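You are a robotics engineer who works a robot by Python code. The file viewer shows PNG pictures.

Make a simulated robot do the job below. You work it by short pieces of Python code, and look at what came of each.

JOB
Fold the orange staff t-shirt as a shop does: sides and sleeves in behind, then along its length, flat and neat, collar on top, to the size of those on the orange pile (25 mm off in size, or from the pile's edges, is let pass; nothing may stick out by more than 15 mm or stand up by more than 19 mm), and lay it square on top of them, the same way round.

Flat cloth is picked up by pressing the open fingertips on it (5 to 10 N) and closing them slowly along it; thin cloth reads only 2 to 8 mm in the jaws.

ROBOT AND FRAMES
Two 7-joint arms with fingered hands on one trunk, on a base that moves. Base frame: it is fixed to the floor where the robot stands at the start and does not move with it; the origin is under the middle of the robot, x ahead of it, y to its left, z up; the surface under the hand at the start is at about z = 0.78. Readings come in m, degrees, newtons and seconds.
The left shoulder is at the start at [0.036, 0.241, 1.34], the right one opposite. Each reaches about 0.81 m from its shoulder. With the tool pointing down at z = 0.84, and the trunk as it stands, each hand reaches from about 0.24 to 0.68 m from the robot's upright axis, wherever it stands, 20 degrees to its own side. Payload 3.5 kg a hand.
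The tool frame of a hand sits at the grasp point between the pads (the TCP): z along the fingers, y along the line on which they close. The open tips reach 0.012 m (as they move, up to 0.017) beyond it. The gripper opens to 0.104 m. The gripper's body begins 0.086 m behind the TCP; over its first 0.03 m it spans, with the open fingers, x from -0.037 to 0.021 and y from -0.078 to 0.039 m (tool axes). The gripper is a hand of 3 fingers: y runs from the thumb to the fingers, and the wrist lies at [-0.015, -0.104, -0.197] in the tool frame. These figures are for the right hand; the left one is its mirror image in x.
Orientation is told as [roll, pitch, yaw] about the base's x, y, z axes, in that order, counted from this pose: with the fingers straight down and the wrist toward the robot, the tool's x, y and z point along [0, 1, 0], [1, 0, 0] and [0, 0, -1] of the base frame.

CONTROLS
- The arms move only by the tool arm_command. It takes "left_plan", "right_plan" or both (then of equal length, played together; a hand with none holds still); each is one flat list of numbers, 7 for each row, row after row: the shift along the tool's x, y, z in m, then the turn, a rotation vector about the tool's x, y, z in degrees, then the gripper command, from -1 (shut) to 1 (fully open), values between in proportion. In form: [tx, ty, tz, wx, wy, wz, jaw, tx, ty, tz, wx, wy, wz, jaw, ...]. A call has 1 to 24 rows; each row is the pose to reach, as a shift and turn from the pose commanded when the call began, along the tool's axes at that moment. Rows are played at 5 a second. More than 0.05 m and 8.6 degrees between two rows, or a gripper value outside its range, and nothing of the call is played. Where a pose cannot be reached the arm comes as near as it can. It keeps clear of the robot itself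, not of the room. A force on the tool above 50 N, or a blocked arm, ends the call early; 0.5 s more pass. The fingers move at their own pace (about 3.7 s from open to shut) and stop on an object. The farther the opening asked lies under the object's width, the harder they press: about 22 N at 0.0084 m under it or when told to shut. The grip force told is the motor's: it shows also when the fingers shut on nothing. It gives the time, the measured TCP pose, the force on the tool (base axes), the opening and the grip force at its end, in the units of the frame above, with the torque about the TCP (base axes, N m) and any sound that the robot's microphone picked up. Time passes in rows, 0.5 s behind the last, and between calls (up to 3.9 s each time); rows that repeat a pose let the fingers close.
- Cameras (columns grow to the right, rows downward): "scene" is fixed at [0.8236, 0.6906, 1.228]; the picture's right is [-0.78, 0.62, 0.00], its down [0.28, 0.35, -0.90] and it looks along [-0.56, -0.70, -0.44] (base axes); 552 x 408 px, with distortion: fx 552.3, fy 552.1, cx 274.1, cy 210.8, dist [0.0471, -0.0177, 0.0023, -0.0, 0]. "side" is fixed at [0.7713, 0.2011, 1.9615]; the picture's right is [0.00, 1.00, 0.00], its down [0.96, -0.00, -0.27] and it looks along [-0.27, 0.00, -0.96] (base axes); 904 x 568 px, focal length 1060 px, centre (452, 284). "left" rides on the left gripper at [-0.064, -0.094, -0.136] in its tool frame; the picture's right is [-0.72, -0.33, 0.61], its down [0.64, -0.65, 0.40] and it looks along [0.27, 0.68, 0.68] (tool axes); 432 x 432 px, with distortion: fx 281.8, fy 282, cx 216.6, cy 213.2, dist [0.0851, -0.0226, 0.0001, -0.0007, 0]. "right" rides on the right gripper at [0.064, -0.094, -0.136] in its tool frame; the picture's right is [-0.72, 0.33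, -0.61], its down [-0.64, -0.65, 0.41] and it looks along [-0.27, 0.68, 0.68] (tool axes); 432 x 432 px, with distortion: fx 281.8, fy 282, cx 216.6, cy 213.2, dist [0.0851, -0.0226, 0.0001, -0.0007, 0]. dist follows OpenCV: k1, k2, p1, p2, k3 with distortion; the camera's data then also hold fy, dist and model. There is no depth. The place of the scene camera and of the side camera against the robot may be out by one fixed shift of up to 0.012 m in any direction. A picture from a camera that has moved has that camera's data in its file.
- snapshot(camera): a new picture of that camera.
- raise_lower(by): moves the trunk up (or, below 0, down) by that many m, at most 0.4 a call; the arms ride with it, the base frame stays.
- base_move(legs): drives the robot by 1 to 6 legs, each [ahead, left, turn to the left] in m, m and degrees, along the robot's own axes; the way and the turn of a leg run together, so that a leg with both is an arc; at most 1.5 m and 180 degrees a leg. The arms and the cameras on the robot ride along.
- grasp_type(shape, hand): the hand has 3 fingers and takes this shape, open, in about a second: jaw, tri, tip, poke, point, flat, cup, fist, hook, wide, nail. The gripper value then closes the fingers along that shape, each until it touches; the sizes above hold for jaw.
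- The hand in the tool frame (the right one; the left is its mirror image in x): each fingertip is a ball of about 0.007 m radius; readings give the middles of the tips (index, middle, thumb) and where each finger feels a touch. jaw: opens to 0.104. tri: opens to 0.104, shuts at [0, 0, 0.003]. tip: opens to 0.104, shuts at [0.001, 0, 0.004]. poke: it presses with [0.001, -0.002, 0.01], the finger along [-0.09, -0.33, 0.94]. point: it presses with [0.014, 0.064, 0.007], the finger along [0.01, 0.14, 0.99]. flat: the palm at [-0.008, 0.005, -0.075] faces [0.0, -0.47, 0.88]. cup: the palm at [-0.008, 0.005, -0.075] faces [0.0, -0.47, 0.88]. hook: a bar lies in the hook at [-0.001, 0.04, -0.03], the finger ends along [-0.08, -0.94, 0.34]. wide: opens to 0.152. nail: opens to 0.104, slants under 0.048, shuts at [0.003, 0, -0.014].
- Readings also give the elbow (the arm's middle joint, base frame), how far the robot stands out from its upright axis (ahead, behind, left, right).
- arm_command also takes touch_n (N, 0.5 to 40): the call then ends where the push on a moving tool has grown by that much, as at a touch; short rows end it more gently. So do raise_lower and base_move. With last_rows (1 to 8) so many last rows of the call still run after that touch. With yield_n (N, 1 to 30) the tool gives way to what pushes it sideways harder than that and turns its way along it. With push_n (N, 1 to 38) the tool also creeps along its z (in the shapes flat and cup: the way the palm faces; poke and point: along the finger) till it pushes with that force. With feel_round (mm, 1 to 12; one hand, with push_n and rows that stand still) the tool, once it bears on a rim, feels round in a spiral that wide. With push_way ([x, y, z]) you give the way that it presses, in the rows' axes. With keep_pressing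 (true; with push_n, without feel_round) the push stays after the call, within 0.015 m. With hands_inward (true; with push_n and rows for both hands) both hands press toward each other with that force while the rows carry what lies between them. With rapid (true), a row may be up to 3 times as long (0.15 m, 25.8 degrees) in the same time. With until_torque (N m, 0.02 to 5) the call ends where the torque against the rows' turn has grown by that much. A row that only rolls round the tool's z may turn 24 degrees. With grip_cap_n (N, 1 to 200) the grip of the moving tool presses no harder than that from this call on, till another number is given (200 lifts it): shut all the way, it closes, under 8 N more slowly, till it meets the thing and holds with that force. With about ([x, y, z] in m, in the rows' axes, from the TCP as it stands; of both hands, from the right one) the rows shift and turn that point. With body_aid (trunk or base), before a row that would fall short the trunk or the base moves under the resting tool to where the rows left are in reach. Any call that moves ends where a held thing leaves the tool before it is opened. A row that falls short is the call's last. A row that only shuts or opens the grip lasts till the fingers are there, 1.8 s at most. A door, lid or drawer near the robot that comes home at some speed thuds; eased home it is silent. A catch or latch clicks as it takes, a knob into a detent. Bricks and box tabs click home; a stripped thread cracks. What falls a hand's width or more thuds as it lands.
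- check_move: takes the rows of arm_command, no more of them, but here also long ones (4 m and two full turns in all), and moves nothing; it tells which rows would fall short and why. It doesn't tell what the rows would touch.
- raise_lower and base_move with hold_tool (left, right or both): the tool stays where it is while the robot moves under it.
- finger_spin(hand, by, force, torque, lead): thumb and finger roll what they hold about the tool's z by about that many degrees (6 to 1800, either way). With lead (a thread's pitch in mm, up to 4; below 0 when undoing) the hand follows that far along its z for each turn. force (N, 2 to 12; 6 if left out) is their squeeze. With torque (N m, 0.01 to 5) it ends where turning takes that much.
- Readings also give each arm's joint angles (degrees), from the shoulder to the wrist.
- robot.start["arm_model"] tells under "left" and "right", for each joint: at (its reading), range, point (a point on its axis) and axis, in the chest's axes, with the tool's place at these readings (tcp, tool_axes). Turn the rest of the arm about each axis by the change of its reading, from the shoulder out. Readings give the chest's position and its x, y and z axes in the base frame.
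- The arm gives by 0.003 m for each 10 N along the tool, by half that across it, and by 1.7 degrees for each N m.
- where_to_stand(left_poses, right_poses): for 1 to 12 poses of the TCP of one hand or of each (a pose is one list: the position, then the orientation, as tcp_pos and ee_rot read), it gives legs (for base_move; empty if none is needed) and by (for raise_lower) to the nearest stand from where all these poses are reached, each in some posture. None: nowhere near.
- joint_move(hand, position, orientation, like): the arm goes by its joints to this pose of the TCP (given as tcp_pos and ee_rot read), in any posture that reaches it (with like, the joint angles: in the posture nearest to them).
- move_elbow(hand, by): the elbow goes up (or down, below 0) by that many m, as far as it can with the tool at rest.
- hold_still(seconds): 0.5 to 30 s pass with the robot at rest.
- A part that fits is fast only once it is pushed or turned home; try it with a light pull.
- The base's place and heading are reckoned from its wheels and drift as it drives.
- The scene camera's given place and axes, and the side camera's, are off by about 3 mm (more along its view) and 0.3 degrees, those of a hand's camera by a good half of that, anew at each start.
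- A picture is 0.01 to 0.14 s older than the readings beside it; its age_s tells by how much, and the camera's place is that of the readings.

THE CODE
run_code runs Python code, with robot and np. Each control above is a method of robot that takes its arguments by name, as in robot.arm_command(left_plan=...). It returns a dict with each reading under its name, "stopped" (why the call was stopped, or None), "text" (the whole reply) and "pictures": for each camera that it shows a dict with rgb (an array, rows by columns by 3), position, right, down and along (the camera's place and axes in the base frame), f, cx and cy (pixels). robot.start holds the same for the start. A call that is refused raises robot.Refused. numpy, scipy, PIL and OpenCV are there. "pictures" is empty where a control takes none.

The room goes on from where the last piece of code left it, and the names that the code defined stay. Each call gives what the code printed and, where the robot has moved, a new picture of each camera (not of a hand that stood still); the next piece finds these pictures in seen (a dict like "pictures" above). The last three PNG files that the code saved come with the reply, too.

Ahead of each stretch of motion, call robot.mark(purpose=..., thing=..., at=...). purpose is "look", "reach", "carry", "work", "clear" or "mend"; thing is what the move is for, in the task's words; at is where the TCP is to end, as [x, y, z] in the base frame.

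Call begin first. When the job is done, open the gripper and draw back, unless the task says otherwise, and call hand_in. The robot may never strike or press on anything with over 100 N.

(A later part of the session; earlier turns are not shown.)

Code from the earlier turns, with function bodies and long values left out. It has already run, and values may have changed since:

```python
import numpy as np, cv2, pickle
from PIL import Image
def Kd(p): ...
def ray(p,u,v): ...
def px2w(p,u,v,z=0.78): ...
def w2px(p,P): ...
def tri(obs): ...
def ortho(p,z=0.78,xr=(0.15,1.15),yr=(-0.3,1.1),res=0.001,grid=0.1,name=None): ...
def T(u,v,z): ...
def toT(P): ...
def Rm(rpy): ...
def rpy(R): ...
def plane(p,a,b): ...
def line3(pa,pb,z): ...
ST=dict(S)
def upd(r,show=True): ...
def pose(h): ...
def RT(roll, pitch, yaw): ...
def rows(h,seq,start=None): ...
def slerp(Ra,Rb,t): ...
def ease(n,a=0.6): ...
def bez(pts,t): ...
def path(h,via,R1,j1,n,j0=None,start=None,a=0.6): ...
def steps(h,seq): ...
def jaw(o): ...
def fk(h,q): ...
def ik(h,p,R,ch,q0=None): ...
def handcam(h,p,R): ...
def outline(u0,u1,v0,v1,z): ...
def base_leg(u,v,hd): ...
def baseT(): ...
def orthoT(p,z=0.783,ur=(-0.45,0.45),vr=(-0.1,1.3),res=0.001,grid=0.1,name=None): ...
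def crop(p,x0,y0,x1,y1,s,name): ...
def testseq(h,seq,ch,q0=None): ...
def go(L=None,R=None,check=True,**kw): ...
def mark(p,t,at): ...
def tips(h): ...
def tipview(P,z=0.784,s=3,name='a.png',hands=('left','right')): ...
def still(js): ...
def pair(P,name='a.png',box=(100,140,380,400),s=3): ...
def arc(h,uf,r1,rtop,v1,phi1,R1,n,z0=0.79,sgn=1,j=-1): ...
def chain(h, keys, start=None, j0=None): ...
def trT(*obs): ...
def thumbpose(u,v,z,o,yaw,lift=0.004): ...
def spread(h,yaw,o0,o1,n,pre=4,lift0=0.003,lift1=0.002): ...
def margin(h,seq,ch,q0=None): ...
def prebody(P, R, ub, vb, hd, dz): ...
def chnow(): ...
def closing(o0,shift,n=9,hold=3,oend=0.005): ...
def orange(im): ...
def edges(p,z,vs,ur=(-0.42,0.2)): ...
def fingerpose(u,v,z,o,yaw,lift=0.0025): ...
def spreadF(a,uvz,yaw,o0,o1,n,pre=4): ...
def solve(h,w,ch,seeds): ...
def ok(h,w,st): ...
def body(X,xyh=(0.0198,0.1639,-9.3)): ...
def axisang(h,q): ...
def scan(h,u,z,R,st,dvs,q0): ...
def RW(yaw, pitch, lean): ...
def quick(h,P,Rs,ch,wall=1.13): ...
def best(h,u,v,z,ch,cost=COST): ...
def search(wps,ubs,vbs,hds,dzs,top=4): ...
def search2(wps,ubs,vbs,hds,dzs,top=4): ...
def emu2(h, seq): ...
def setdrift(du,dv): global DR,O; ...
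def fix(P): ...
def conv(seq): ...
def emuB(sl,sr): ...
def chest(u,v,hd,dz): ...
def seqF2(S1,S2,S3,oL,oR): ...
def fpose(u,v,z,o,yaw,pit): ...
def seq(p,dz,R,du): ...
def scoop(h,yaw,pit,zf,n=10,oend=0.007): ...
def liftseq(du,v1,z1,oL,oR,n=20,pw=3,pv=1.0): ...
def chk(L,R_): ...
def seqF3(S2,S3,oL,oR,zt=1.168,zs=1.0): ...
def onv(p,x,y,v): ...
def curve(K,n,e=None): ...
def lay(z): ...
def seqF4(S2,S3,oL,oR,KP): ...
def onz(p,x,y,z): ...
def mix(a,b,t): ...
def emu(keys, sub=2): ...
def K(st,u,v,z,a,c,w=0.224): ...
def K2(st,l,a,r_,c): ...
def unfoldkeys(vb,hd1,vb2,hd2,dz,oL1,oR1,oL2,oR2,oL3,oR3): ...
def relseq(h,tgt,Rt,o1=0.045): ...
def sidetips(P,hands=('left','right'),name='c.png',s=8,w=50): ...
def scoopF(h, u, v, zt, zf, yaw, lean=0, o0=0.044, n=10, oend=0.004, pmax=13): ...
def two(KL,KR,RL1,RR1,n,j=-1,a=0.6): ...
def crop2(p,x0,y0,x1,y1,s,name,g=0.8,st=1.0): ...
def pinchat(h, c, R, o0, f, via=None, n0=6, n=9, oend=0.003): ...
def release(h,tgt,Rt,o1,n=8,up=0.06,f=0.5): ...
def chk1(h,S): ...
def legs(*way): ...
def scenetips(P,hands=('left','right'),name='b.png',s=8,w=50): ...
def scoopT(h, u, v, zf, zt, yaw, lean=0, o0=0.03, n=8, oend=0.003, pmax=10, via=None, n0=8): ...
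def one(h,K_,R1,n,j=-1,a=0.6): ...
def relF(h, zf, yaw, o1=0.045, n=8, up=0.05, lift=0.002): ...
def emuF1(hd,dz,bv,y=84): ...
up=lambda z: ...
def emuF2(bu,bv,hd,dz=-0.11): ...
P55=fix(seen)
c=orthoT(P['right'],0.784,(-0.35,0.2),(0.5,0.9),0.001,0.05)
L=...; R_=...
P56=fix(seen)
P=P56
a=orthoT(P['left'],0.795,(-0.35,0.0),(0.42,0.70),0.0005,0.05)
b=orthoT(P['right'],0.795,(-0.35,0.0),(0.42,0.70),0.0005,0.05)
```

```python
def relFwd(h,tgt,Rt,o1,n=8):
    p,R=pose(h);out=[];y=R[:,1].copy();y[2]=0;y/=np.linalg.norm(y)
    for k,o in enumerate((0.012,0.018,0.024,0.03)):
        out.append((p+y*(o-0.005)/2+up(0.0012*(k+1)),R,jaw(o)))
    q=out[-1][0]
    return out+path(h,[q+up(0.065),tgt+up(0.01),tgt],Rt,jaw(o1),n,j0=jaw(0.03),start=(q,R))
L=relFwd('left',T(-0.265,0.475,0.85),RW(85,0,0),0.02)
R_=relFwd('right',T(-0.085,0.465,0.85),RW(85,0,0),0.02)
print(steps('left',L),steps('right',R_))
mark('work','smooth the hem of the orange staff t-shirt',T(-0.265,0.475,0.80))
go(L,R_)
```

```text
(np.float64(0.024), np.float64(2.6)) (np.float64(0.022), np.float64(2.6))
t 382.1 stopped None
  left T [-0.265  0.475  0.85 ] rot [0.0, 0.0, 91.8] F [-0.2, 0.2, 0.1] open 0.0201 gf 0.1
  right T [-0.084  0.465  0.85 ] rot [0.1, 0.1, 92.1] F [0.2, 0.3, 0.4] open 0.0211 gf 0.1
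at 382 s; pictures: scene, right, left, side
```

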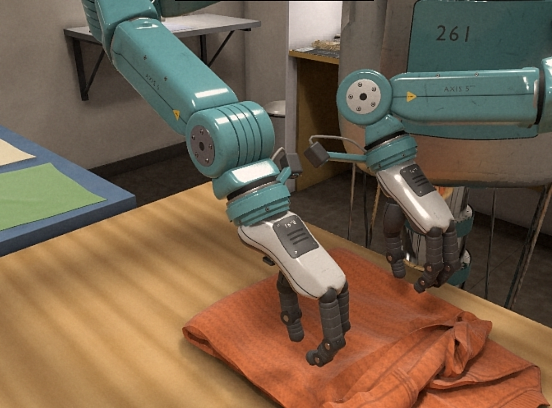

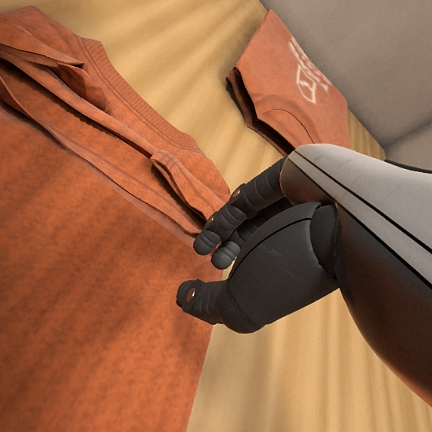

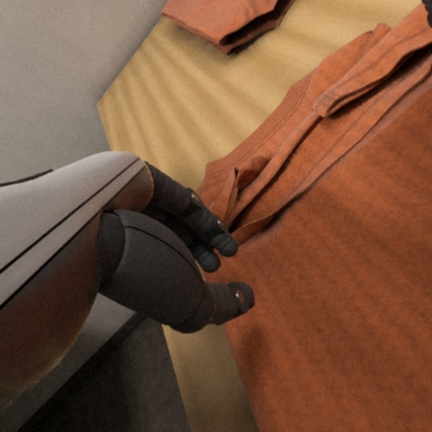

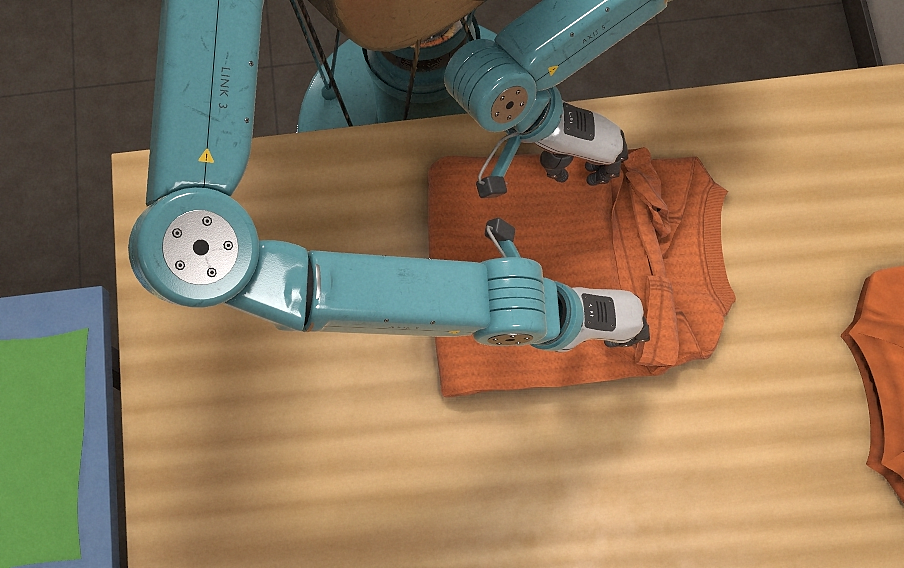

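```python
P57=fix(seen);P=P57
a=orthoT(P['side'],0.798,(-0.35,0.0),(0.44,0.70),0.0005,0.05)
b=orthoT(P['left'],0.798,(-0.35,0.0),(0.44,0.70),0.0005,0.05)
c=orthoT(P['right'],0.798,(-0.35,0.0),(0.44,0.70),0.0005,0.05)
Image.fromarray(np.hstack([a,b,c])).save('a.png')
crop2(P['right'],0,0,260,280,5,'b.png')
crop2(P['scene'],330,280,552,408,6,'c.png')
```

```text
at 382 s; pictures: a.png, b.png, c.png
```

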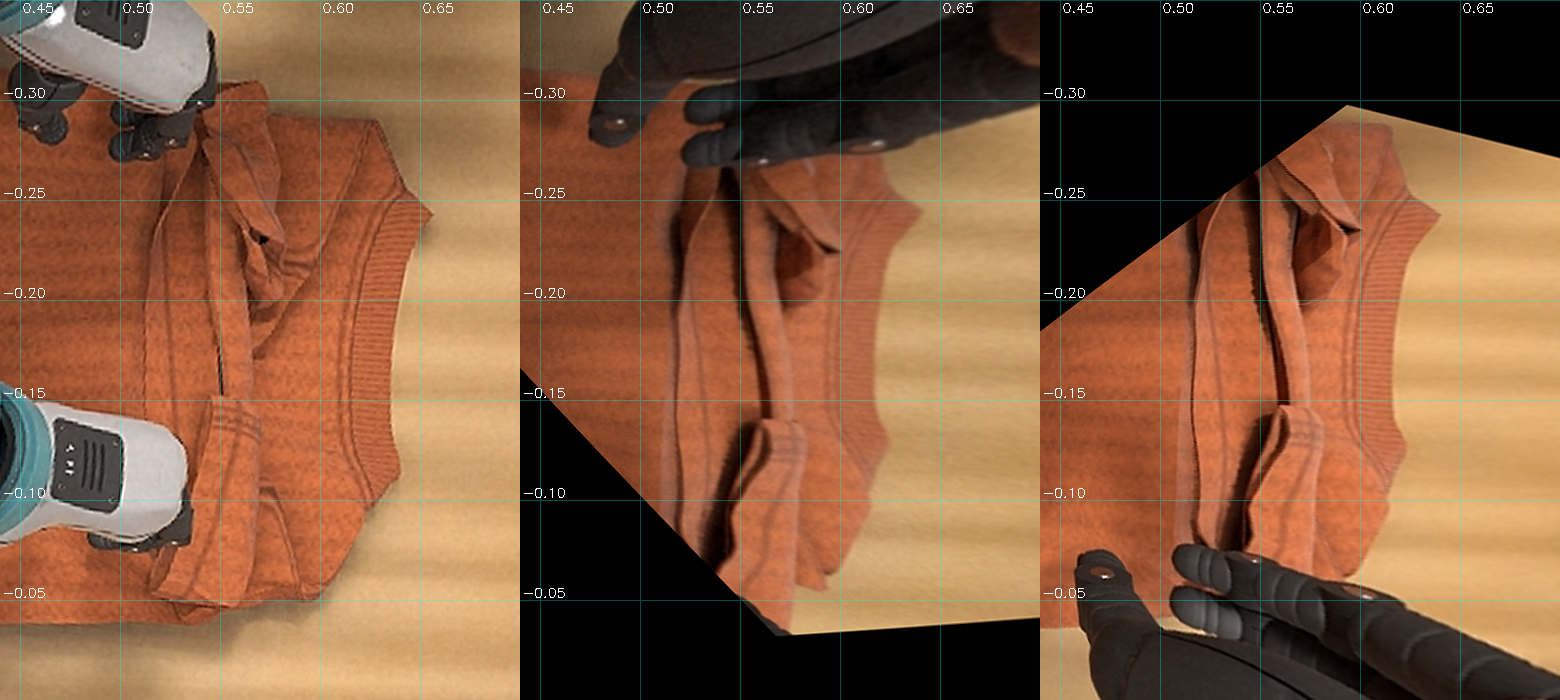

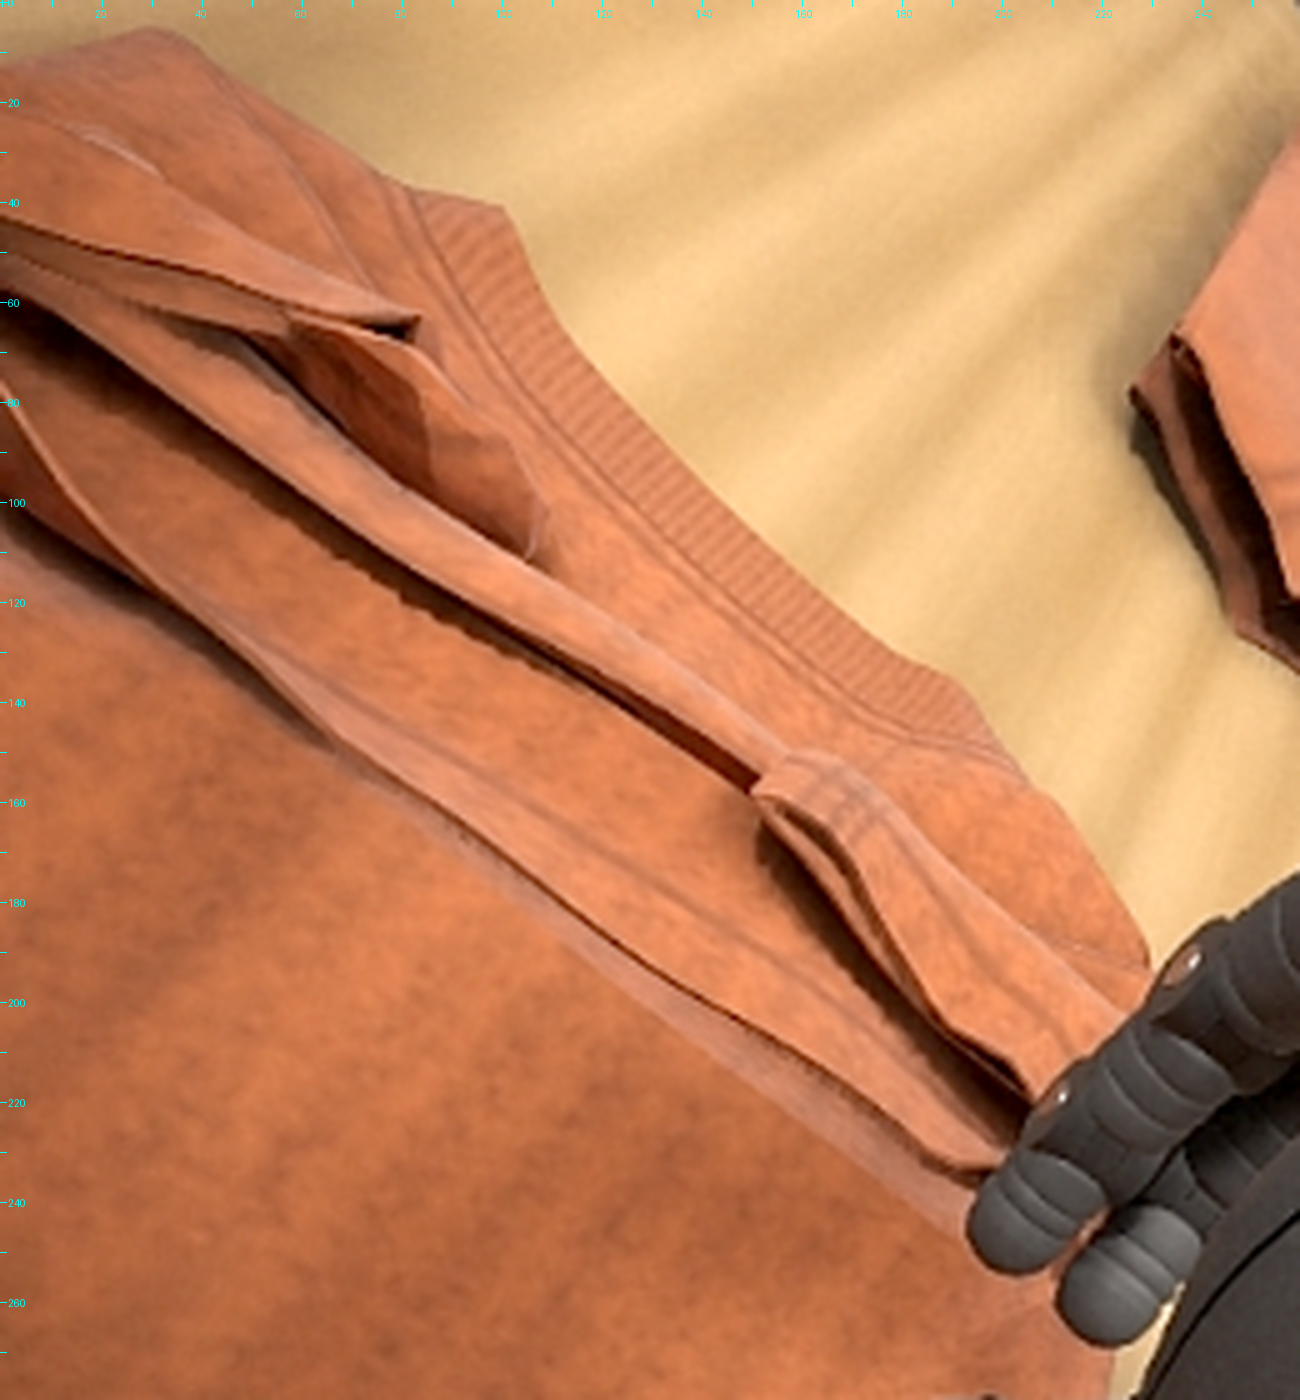

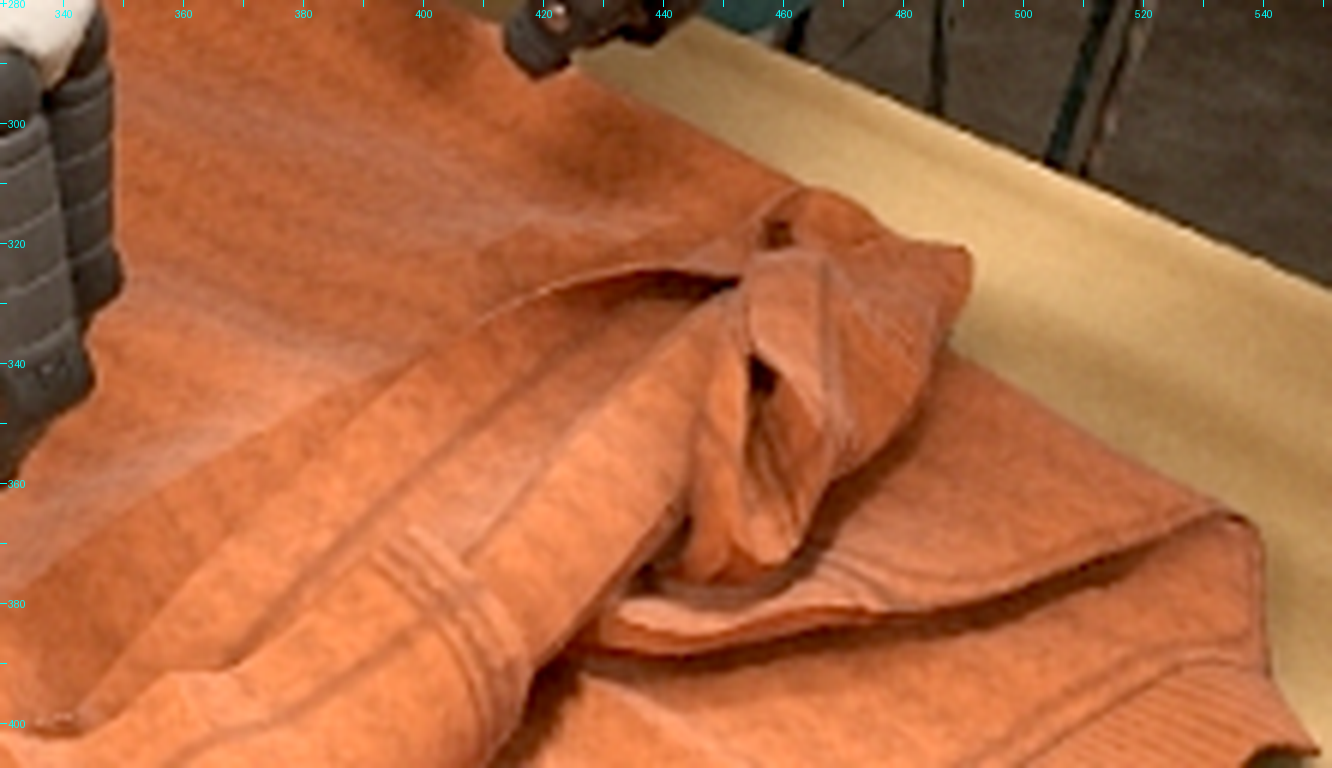

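```python
def stroke(h,u,v,z,yaw,o0=0.018,o1=0.104,n=14,n0=5,l0=0.0025,l1=0.003,tail=0.03,via=None):
    a=thumbpose(u,v,z,o0,yaw,l0)
    S=path(h,(via or [])+[a[0]+up(0.02),a[0]],a[1],a[2],n0,j0=jaw(ST[h+'_opening']))+[a]
    S+=[thumbpose(u,v,z,o0+(o1-o0)*t,yaw,l0+(l1-l0)*t) for t in np.arange(1,n+1)/n]
    return S
L=stroke('left',-0.262,0.472,0.7962,86,n=16);R_=stroke('right',-0.088,0.468,0.7950,86,n=16)
print(steps('left',L),steps('right',R_),len(L))
go(L,R_)
print([toT(t).round(4) for t in tips('left')],[toT(t).round(4) for t in tips('right')])
```

```text
(np.float64(0.014), np.float64(1.7)) (np.float64(0.014), np.float64(1.7)) 22
t 387.0 stopped None
  left T [-0.258  0.531  0.801] rot [0.1, -1.9, 93.0] F [-0.8, -1.3, 1.4] open 0.0964 gf 0.1
  right T [-0.084  0.527  0.801] rot [-0.3, -2.0, 93.2] F [0.2, -0.4, 1.5] open 0.0986 gf 0.1
[array([-0.247,  0.59 ,  0.8  ]), array([-0.264,  0.593,  0.799]), array([-0.263,  0.469,  0.799])] [array([-0.086,  0.586,  0.8  ]), array([-0.068,  0.586,  0.799]), array([-0.089,  0.465,  0.798])]
at 387 s; pictures: scene, right, left, side
```

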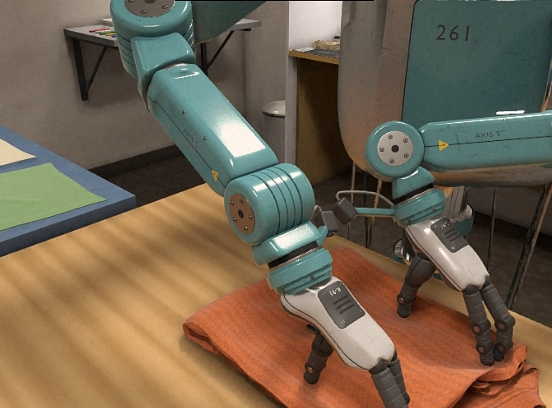

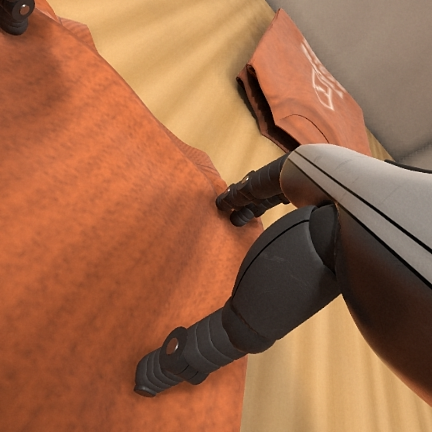

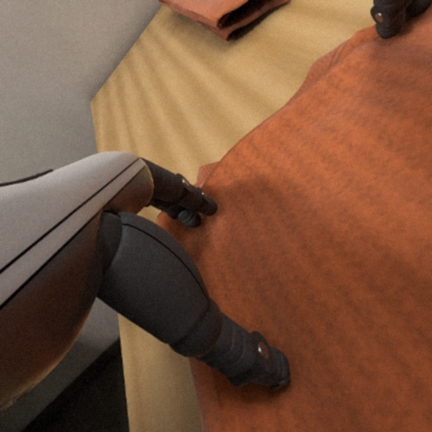

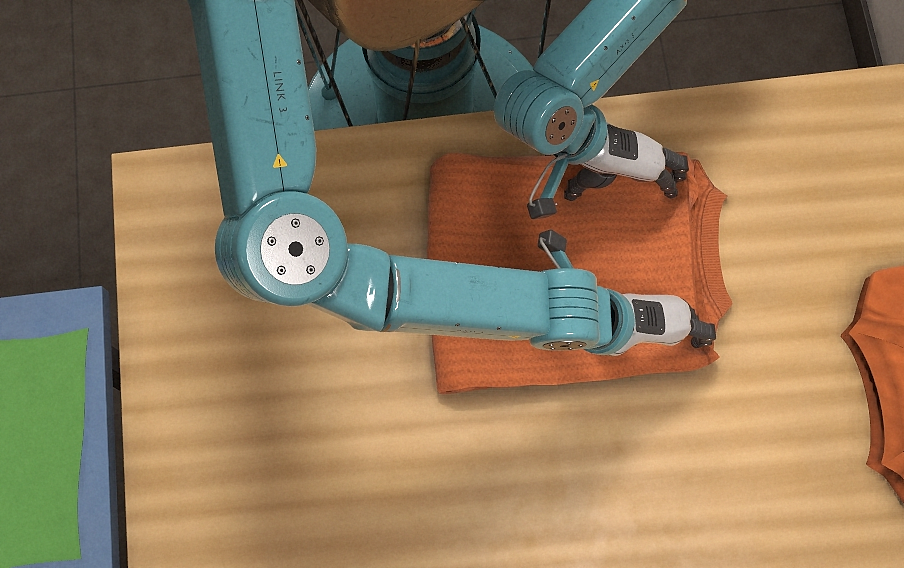

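```python
P58=fix(seen);P=P58
orthoT(P['side'],0.795,(-0.36,0.0),(0.26,0.70),0.0004,0.05,'a.png')
crop2(P['side'],640,140,760,390,5,'b.png')
crop2(P['scene'],430,300,552,408,9,'c.png')
```

```text
at 387 s; pictures: a.png, b.png, c.png
```

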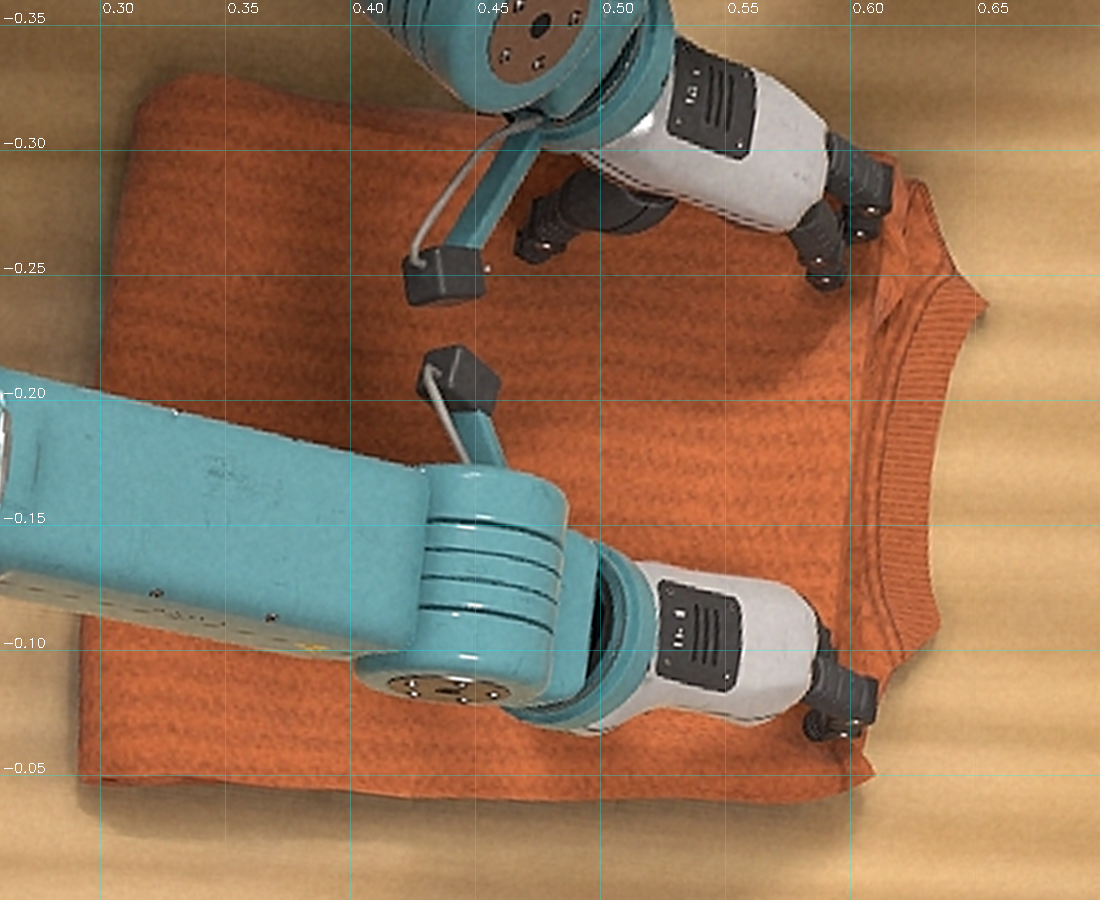

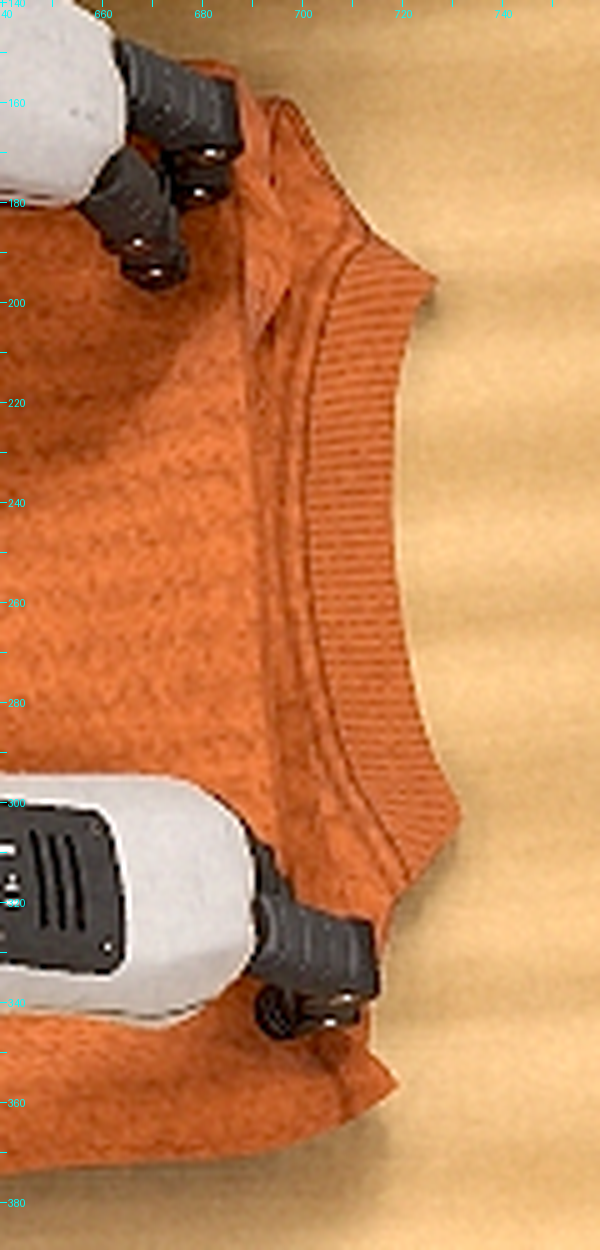

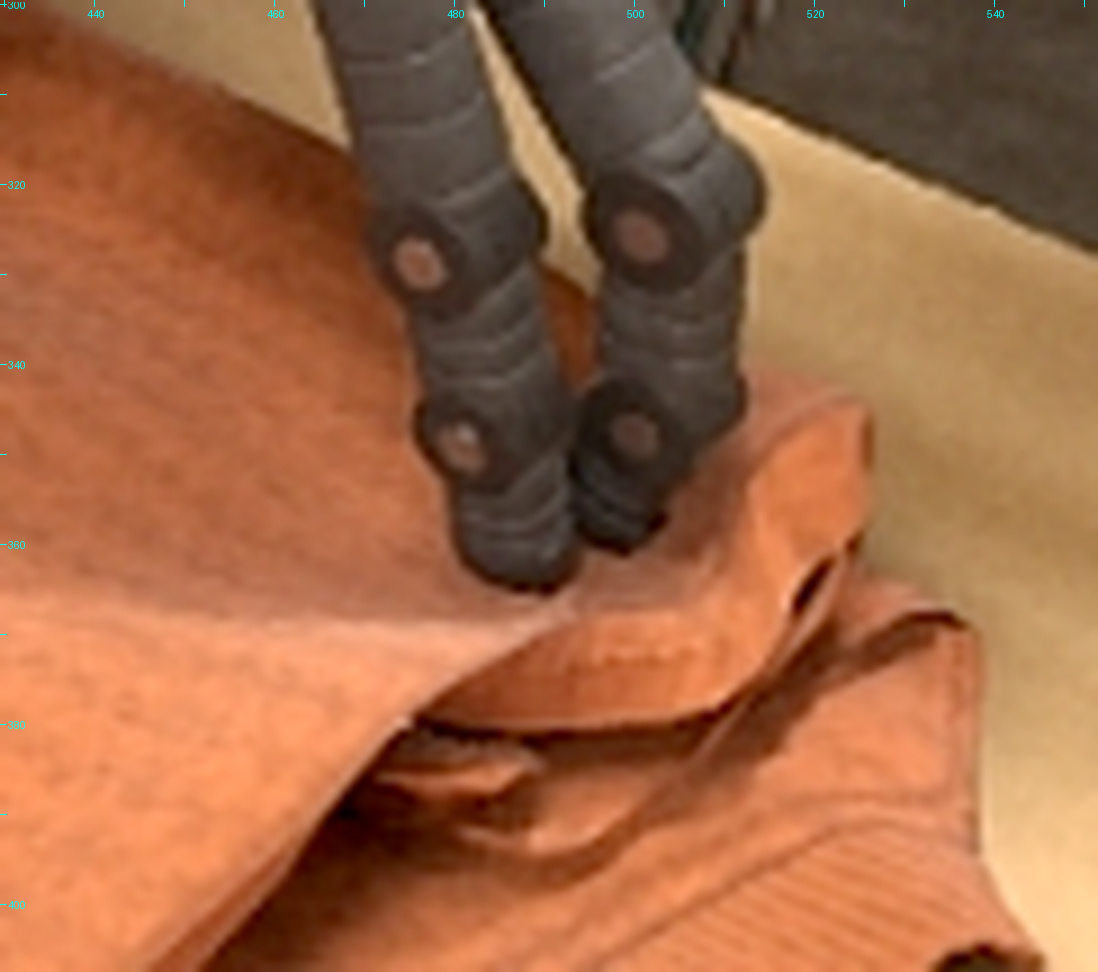

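```python
Rh=RW(86,-1,0)
cl=T(-0.269,0.566,0.8025);cr=T(-0.076,0.543,0.8025)
def hop(h,c,R,o,n=9,zz=0.03):
    p=pose(h)[0];o0=ST[h+'_opening']
    S=path(h,[p+up(zz),c+up(zz),c],R,jaw(o),n)
    return [(q,Q,jaw(o0 if k<1 else (max(o,o0-0.0055*k) if o<o0 else min(o,o0+0.0055*k)))) for k,(q,Q,j) in enumerate(S)]
L=hop('left',cl,Rh,0.066);R_=hop('right',cr,Rh,0.066)
print(steps('left',L),steps('right',R_))
mark('reach','open end of the folded orange staff t-shirt',cl)
go(L,R_)
print([toT(t).round(4) for t in tips('left')],[toT(t).round(4) for t in tips('right')])
```

```text
(np.float64(0.008), np.float64(0.1)) (np.float64(0.007), np.float64(0.2))
t 390.6 stopped None
  left T [-0.269  0.566  0.802] rot [0.0, -1.2, 92.9] F [-0.6, 0.2, 1.6] open 0.066 gf 0.0
  right T [-0.076  0.544  0.802] rot [0.4, -1.2, 92.7] F [0.0, -0.5, 2.4] open 0.0589 gf 1.4
[array([-0.26 ,  0.607,  0.799]), array([-0.277,  0.607,  0.799]), array([-0.272,  0.526,  0.798])] [array([-0.08 ,  0.581,  0.799]), array([-0.063,  0.579,  0.8  ]), array([-0.079,  0.507,  0.797])]
at 391 s; pictures: scene, right, left, side
```

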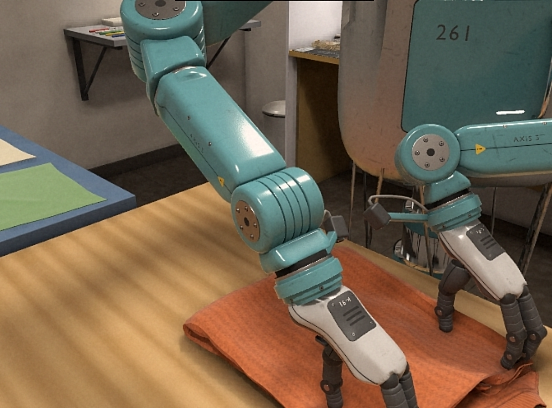

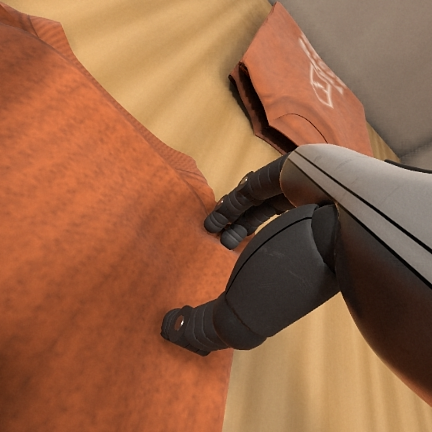

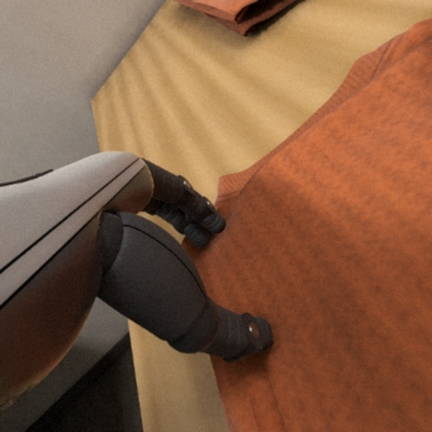

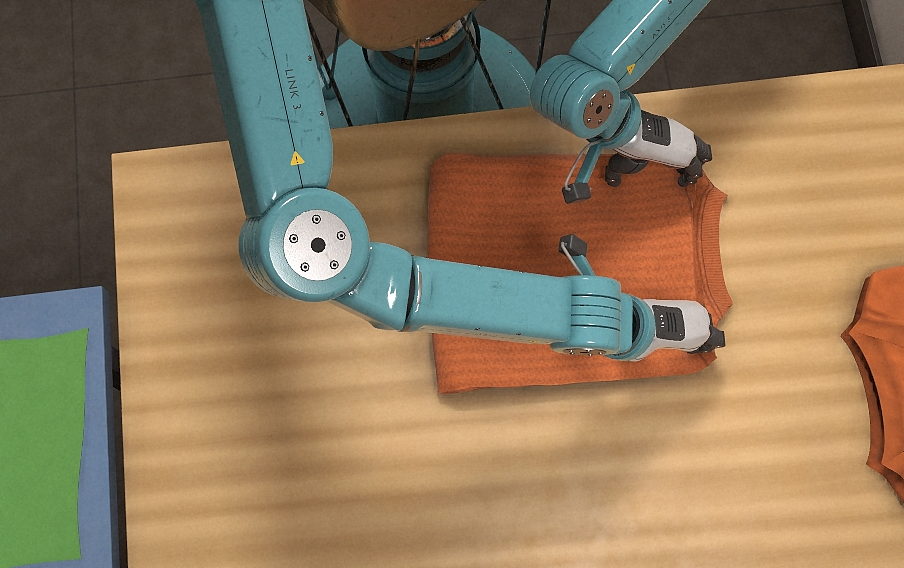

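```python
mark('work','pinch the open end of the folded orange staff t-shirt',cl)
r=upd(robot.arm_command(left_plan=still([jaw(0.066)]*5)+closing(0.066,-0.022,16,3,0.012),right_plan=still([jaw(0.066)]*5)+closing(0.066,-0.020,16,3,0.012),push_n=9))
print([toT(t).round(4) for t in tips('left')],[toT(t).round(4) for t in tips('right')])
```

```text
t 396.1 stopped None
  left T [-0.27   0.546  0.798] rot [-0.4, -1.5, 93.0] F [0.4, 3.5, 9.0] open 0.0161 gf 22.2
  right T [-0.078  0.527  0.798] rot [0.2, -1.8, 92.8] F [-0.4, 2.9, 9.5] open 0.0149 gf 22.0
[array([-0.264,  0.563,  0.794]), array([-0.279,  0.562,  0.795]), array([-0.27 ,  0.538,  0.796])] [array([-0.083,  0.541,  0.795]), array([-0.066,  0.541,  0.795]), array([-0.079,  0.519,  0.797])]
at 396 s; pictures: scene, right, left, side
```

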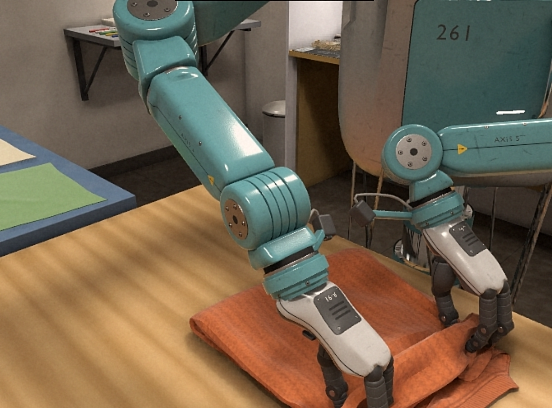

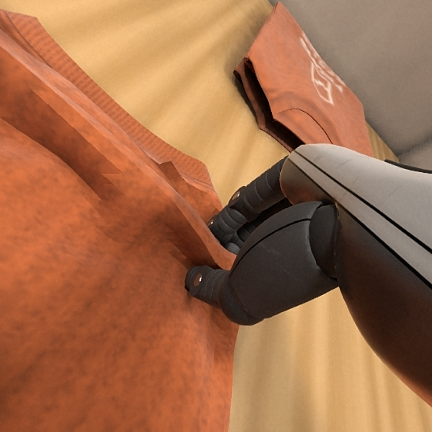

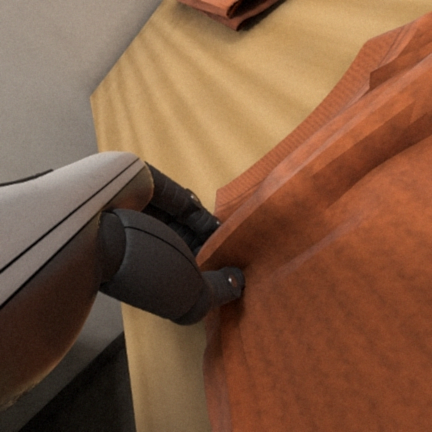

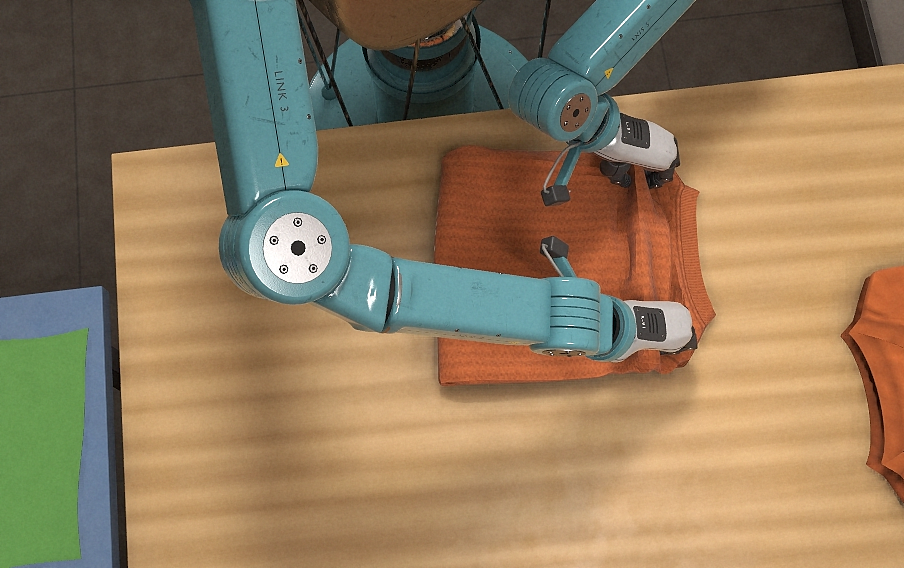

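```python
P59=fix(seen)
def emuT(s3,oL,oR,vh=1.115,zh=1.10,uL=-0.085,w=0.192,s4=None):
    b,hd=baseT();s1=(b[0],b[1],hd,-0.11)
    rel=conv
    keys=[K2(s1,(-0.27,0.546,0.80),(86,-1,0),(-0.078,0.527,0.80),(86,-1,0)),
      K2(s1,(-0.21,0.60,0.96),mix((86,-1,0),oL,0.5),(-0.018,0.59,0.96),mix((86,-1,0),oR,0.5)),
      K2(s3,(uL,vh,zh),oL,(uL+w,vh,zh),oR),
      K2(s3,(uL,vh-0.03,1.02),oL,(uL+w,vh-0.03,1.02),oR),
      K2(s3,(uL,0.97,0.93),mix(oL,(88,0,5),0.5),(uL+w,0.97,0.93),mix(oR,(88,0,5),0.5)),
      K2(s3,(uL,0.88,0.84),(88,0,5),(uL+w,0.88,0.84),(88,0,5))]
    return emu(keys,3)
for s3,oL,oR in (((-0.58,0.77,38,-0.11),(86,0,8),(86,0,8)),((-0.58,0.77,38,-0.11),(84,0,10),(82,-10,12)),((-0.58,0.77,38,-0.11),(82,-5,10),(78,-15,14)),((-0.58,0.77,42,-0.11),(84,0,12),(82,-10,12)),((-0.58,0.77,38,-0.17),(84,0,10),(82,-10,12))):
    print(s3,oL,oR,emuT(s3,oL,oR),'\n')
```

```text
(-0.58, 0.77, 38, -0.11) (86, 0, 8) (86, 0, 8) left hand would fall short: row 11, 12, 13, 14, 15 (row 11: joint 2 at its end (1 is at the shoulder); short by 0.023 m and 0.0 degrees; no clear posture reaches the last pose from here; it does with  | right hand would fall short: row 6, 7, 8, 9 (row 6: the arm is stretched; short by 0.058 m and 2.0 degrees; another posture of the arm reaches the last pose; with body_aid the robot looks for a place  

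(-0.58, 0.77, 38, -0.11) (84, 0, 10) (82, -10, 12) left hand would fall short: row 11, 12, 13, 14, 15 (row 11: joint 2 at its end (1 is at the shoulder); short by 0.009 m and 0.0 degrees; no clear posture reaches the last pose from here; it does with  

(-0.58, 0.77, 38, -0.11) (82, -5, 10) (78, -15, 14) left hand would fall short: row 11, 12, 13, 14, 15 (row 11: joint 2 at its end (1 is at the shoulder); short by 0.015 m and 1.0 degrees; no clear posture reaches the last pose from here; it does with  

(-0.58, 0.77, 42, -0.11) (84, 0, 12) (82, -10, 12) left hand would fall short: row 11, 12, 13, 14, 15 (row 11: joint 2 at its end (1 is at the shoulder); short by 0.049 m and 1.0 degrees; no clear posture reaches the last pose from here; it does with  

(-0.58, 0.77, 38, -0.17) (84, 0, 10) (82, -10, 12) left hand would fall short: row 12, 13, 14, 15 (row 12: joint 2 at its end (1 is at the shoulder); short by 0.037 m and 1.0 degrees; no clear posture reaches the last pose from here; it does with the
at 396 s; pictures: scene, side
```

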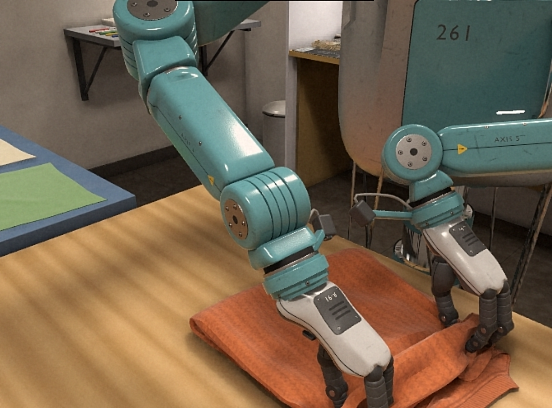

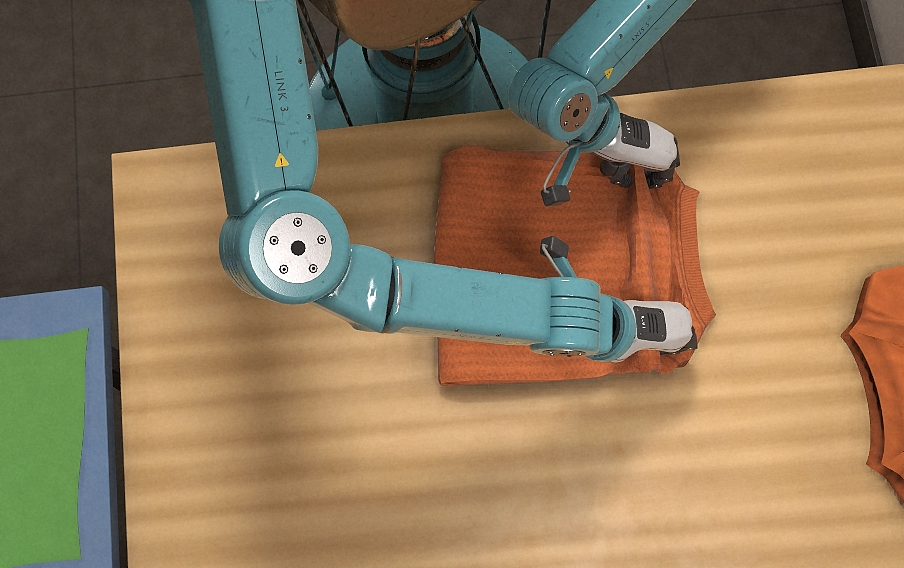

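```python
def emuT2(s3,back,oL,oR,eL,eR,vh=1.115,zh=1.10,uL=-0.085,w=0.192):
    b,hd=baseT();s1=(b[0],b[1],hd,-0.11);s4=(s3[0],s3[1]-back,s3[2],s3[3])
    keys=[K2(s1,(-0.27,0.546,0.80),(86,-1,0),(-0.078,0.527,0.80),(86,-1,0)),
      K2(s1,(-0.21,0.60,0.96),mix((86,-1,0),oL,0.5),(-0.018,0.59,0.96),mix((86,-1,0),oR,0.5)),
      K2(s3,(uL,vh,zh),oL,(uL+w,vh,zh),oR),
      K2(s3,(uL,vh-0.035,0.97),oL,(uL+w,vh-0.035,0.97),oR),
      K2(s4,(uL,vh-0.035-back,0.97),oL,(uL+w,vh-0.035-back,0.97),oR),
      K2(s4,(uL,0.88,0.835),eL,(uL+w,0.88,0.835),eR),
      K2(s4,(uL+0.01,0.93,0.83),(88,0,0),(uL+w-0.01,0.93,0.83),(88,0,0)),
      K2(s4,(uL+0.01,0.84,0.83),(88,0,0),(uL+w-0.01,0.84,0.83),(88,0,0))]
    return emu(keys,3)
for a in (((-0.58,0.77,38,-0.11),0.13,(84,0,10),(82,-10,12),(88,0,3),(88,0,3)),((-0.58,0.77,38,-0.17),0.13,(84,0,10),(82,-10,12),(88,0,3),(88,0,3)),((-0.58,0.77,35,-0.17),0.14,(84,-4,10),(82,-12,12),(88,-8,3),(88,-8,3)),((-0.575,0.77,35,-0.20),0.14,(84,-4,10),(82,-12,12),(88,-8,3),(88,-8,3))):
    print(a,emuT2(*a),'\n')
```

```text
((-0.58, 0.77, 38, -0.11), 0.13, (84, 0, 10), (82, -10, 12), (88, 0, 3), (88, 0, 3)) left hand would fall short: row 14, 15, 16, 17, 18, 19, 20, 21 (row 14: joint 2 at its end (1 is at the shoulder); short by 0.032 m and 1.0 degrees; no clear posture reaches the last pose from here; i | right hand would fall short: row 14, 15, 16, 17, 18, 19, 20, 21 (row 14: the arm is stretched; short by 0.024 m and 2.0 degrees; the last pose is in reach with the trunk moved by -0.1 m; with body_aid 

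((-0.58, 0.77, 38, -0.17), 0.13, (84, 0, 10), (82, -10, 12), (88, 0, 3), (88, 0, 3)) left hand would fall short: row 15, 16, 17, 18, 19, 20, 21 (row 15: joint 2 at its end (1 is at the shoulder); short by 0.047 m and 2.0 degrees; no clear posture reaches the last pose from here; it do | right hand would fall short: row 17, 18 (row 17: the arm is stretched; short by 0.015 m and 1.0 degrees; another posture of the arm reaches the last pose; with body_aid the robot looks for a place fro 

((-0.58, 0.77, 35, -0.17), 0.14, (84, -4, 10), (82, -12, 12), (88, -8, 3), (88, -8, 3)) left hand would fall short: row 15, 16, 17, 18, 19, 20, 21 (row 15: joint 2 at its end (1 is at the shoulder); short by 0.029 m and 2.0 degrees; no clear posture reaches the last pose from here; it do | right hand would fall short: row 16, 17, 18, 19, 20 (row 16: the arm is stretched; short by 0.014 m and 2.0 degrees; another posture of the arm reaches the last pose; with body_aid the robot looks for 

((-0.575, 0.77, 35, -0.2), 0.14, (84, -4, 10), (82, -12, 12), (88, -8, 3), (88, -8, 3)) left hand would fall short: row 15, 20, 21 (row 15: joint 2 at its end (1 is at the shoulder); short by 0.006 m and 0.0 degrees; no clear posture reaches the last pose from here; it does with the base | right hand would fall short: row 18 (row 18: the arm is stretched; short by 0.017 m and 3.0 degrees; another posture of the arm reaches the last pose; with body_aid the robot looks for a place from wh
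at 396 s; pictures: scene, side
```

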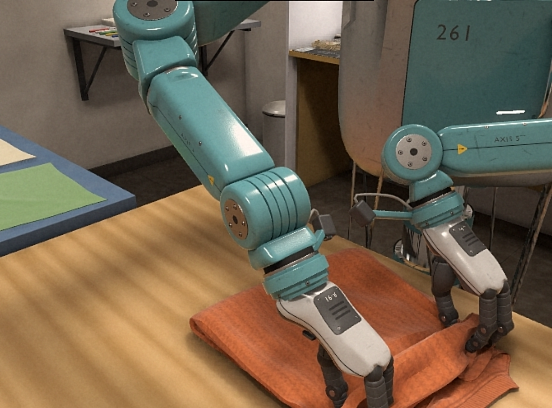

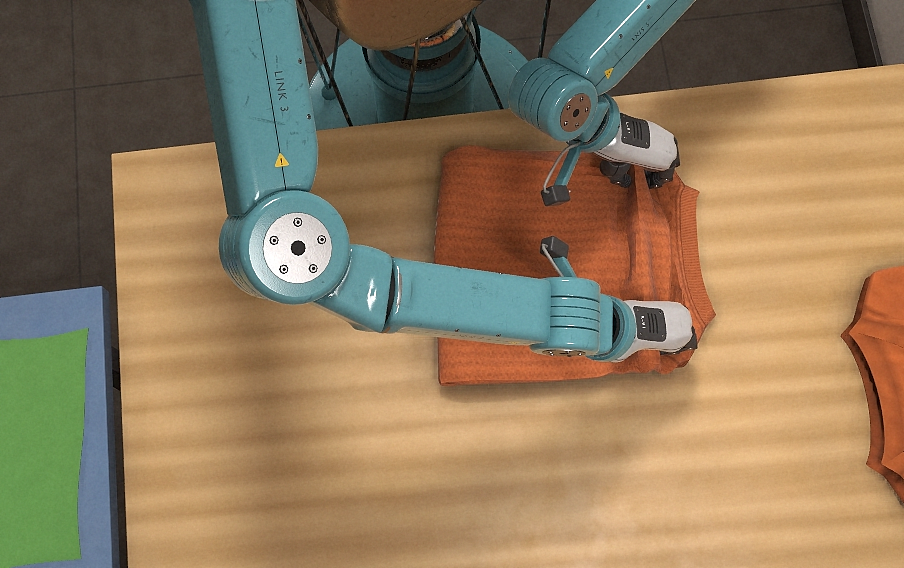

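```python
import re
def short(t):
    if t.startswith('every'): return 'OK'
    return ' ; '.join(re.findall(r'(left|right) hand would fall short: row ([\d, ]+)\(row \d+: ([^;]+); short by ([\d.]+ m and [\d.]+)',t) and [' '.join(m) for m in re.findall(r'(left|right) hand would fall short: row ([\d, ]+)\(row \d+: ([^;]+); short by ([\d.]+ m and [\d.]+)',t)] or [t])
def emuT3(s3,s4,oL,oR,eL,eR,vh=1.115,zh=1.10,uL=-0.085,w=0.192):
    b,hd=baseT();s1=(b[0],b[1],hd,-0.11);s3b=(s3[0],s3[1],s3[2],s4[3])
    keys=[K2(s1,(-0.27,0.546,0.80),(86,-1,0),(-0.078,0.527,0.80),(86,-1,0)),
      K2(s1,(-0.21,0.60,0.96),mix((86,-1,0),oL,0.5),(-0.018,0.59,0.96),mix((86,-1,0),oR,0.5)),
      K2(s3,(uL,vh,zh),oL,(uL+w,vh,zh),oR),
      K2(s3b,(uL,vh,1.03),oL,(uL+w,vh,1.03),oR),
      K2(s3b,(uL,1.0,0.96),mix(oL,eL,0.5),(uL+w,1.0,0.96),mix(oR,eR,0.5)),
      K2(s4,(uL,1.0,0.96),mix(oL,eL,0.5),(uL+w,1.0,0.96),mix(oR,eR,0.5)),
      K2(s4,(uL,0.88,0.835),eL,(uL+w,0.88,0.835),eR),
      K2(s4,(uL+0.01,0.92,0.83),(eL[0],0,eL[2]),(uL+w-0.01,0.92,0.83),(eR[0],0,eR[2])),
      K2(s4,(uL+0.01,0.82,0.83),(eL[0],0,eL[2]),(uL+w-0.01,0.82,0.83),(eR[0],0,eR[2]))]
    return short(emu(keys,3))
s3=(-0.58,0.77,38,-0.11)
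for s4 in ((-0.58,0.64,28,-0.2),(-0.58,0.60,30,-0.2),(-0.58,0.60,34,-0.2),(-0.58,0.66,22,-0.2),(-0.58,0.62,28,-0.25)):
    for eL,eR in (((86,0,4),(86,0,4)),((82,5,8),(84,0,6))):
        print(s4,eL,eR,emuT3(s3,s4,(84,0,10),(82,-10,12),eL,eR))
```

```text
(-0.58, 0.64, 28, -0.2) (86, 0, 4) (86, 0, 4) right 14, 15, 16, 17, 18, 19, 20, 21, 22  the arm is stretched 0.007 m and 0.0
(-0.58, 0.64, 28, -0.2) (82, 5, 8) (84, 0, 6) right 15, 16, 17, 18, 19, 20, 21  the arm is stretched 0.084 m and 4.0
(-0.58, 0.6, 30, -0.2) (86, 0, 4) (86, 0, 4) right 14, 15, 16, 17, 18, 19, 20, 21, 22  the arm is stretched 0.027 m and 1.0
(-0.58, 0.6, 30, -0.2) (82, 5, 8) (84, 0, 6) right 14, 15, 16, 17, 18, 19, 20, 21, 22  the arm is stretched 0.019 m and 1.0
(-0.58, 0.6, 34, -0.2) (86, 0, 4) (86, 0, 4) left 24  joint 2 at its end (1 is at the shoulder) 0.009 m and 0.0 ; right 14, 15, 16, 17, 18, 19, 20, 21  the arm is stretched 0.005 m and 0.0
(-0.58, 0.6, 34, -0.2) (82, 5, 8) (84, 0, 6) right 15, 16, 17, 20, 21  the arm is stretched 0.071 m and 2.0
(-0.58, 0.66, 22, -0.2) (86, 0, 4) (86, 0, 4) right 14, 15, 16, 17, 18, 19, 20, 21, 22, 23  the arm is stretched 0.028 m and 1.0
(-0.58, 0.66, 22, -0.2) (82, 5, 8) (84, 0, 6) right 14, 15, 16, 17, 18, 19, 20, 21, 22  the arm is stretched 0.019 m and 1.0
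(-0.58, 0.62, 28, -0.25) (86, 0, 4) (86, 0, 4) right 15, 16, 17, 20, 21  the arm is stretched 0.081 m and 3.0
(-0.58, 0.62, 28, -0.25) (82, 5, 8) (84, 0, 6) right 15, 16, 17  the arm is stretched 0.072 m and 3.0
at 396 s; pictures: scene, side
```

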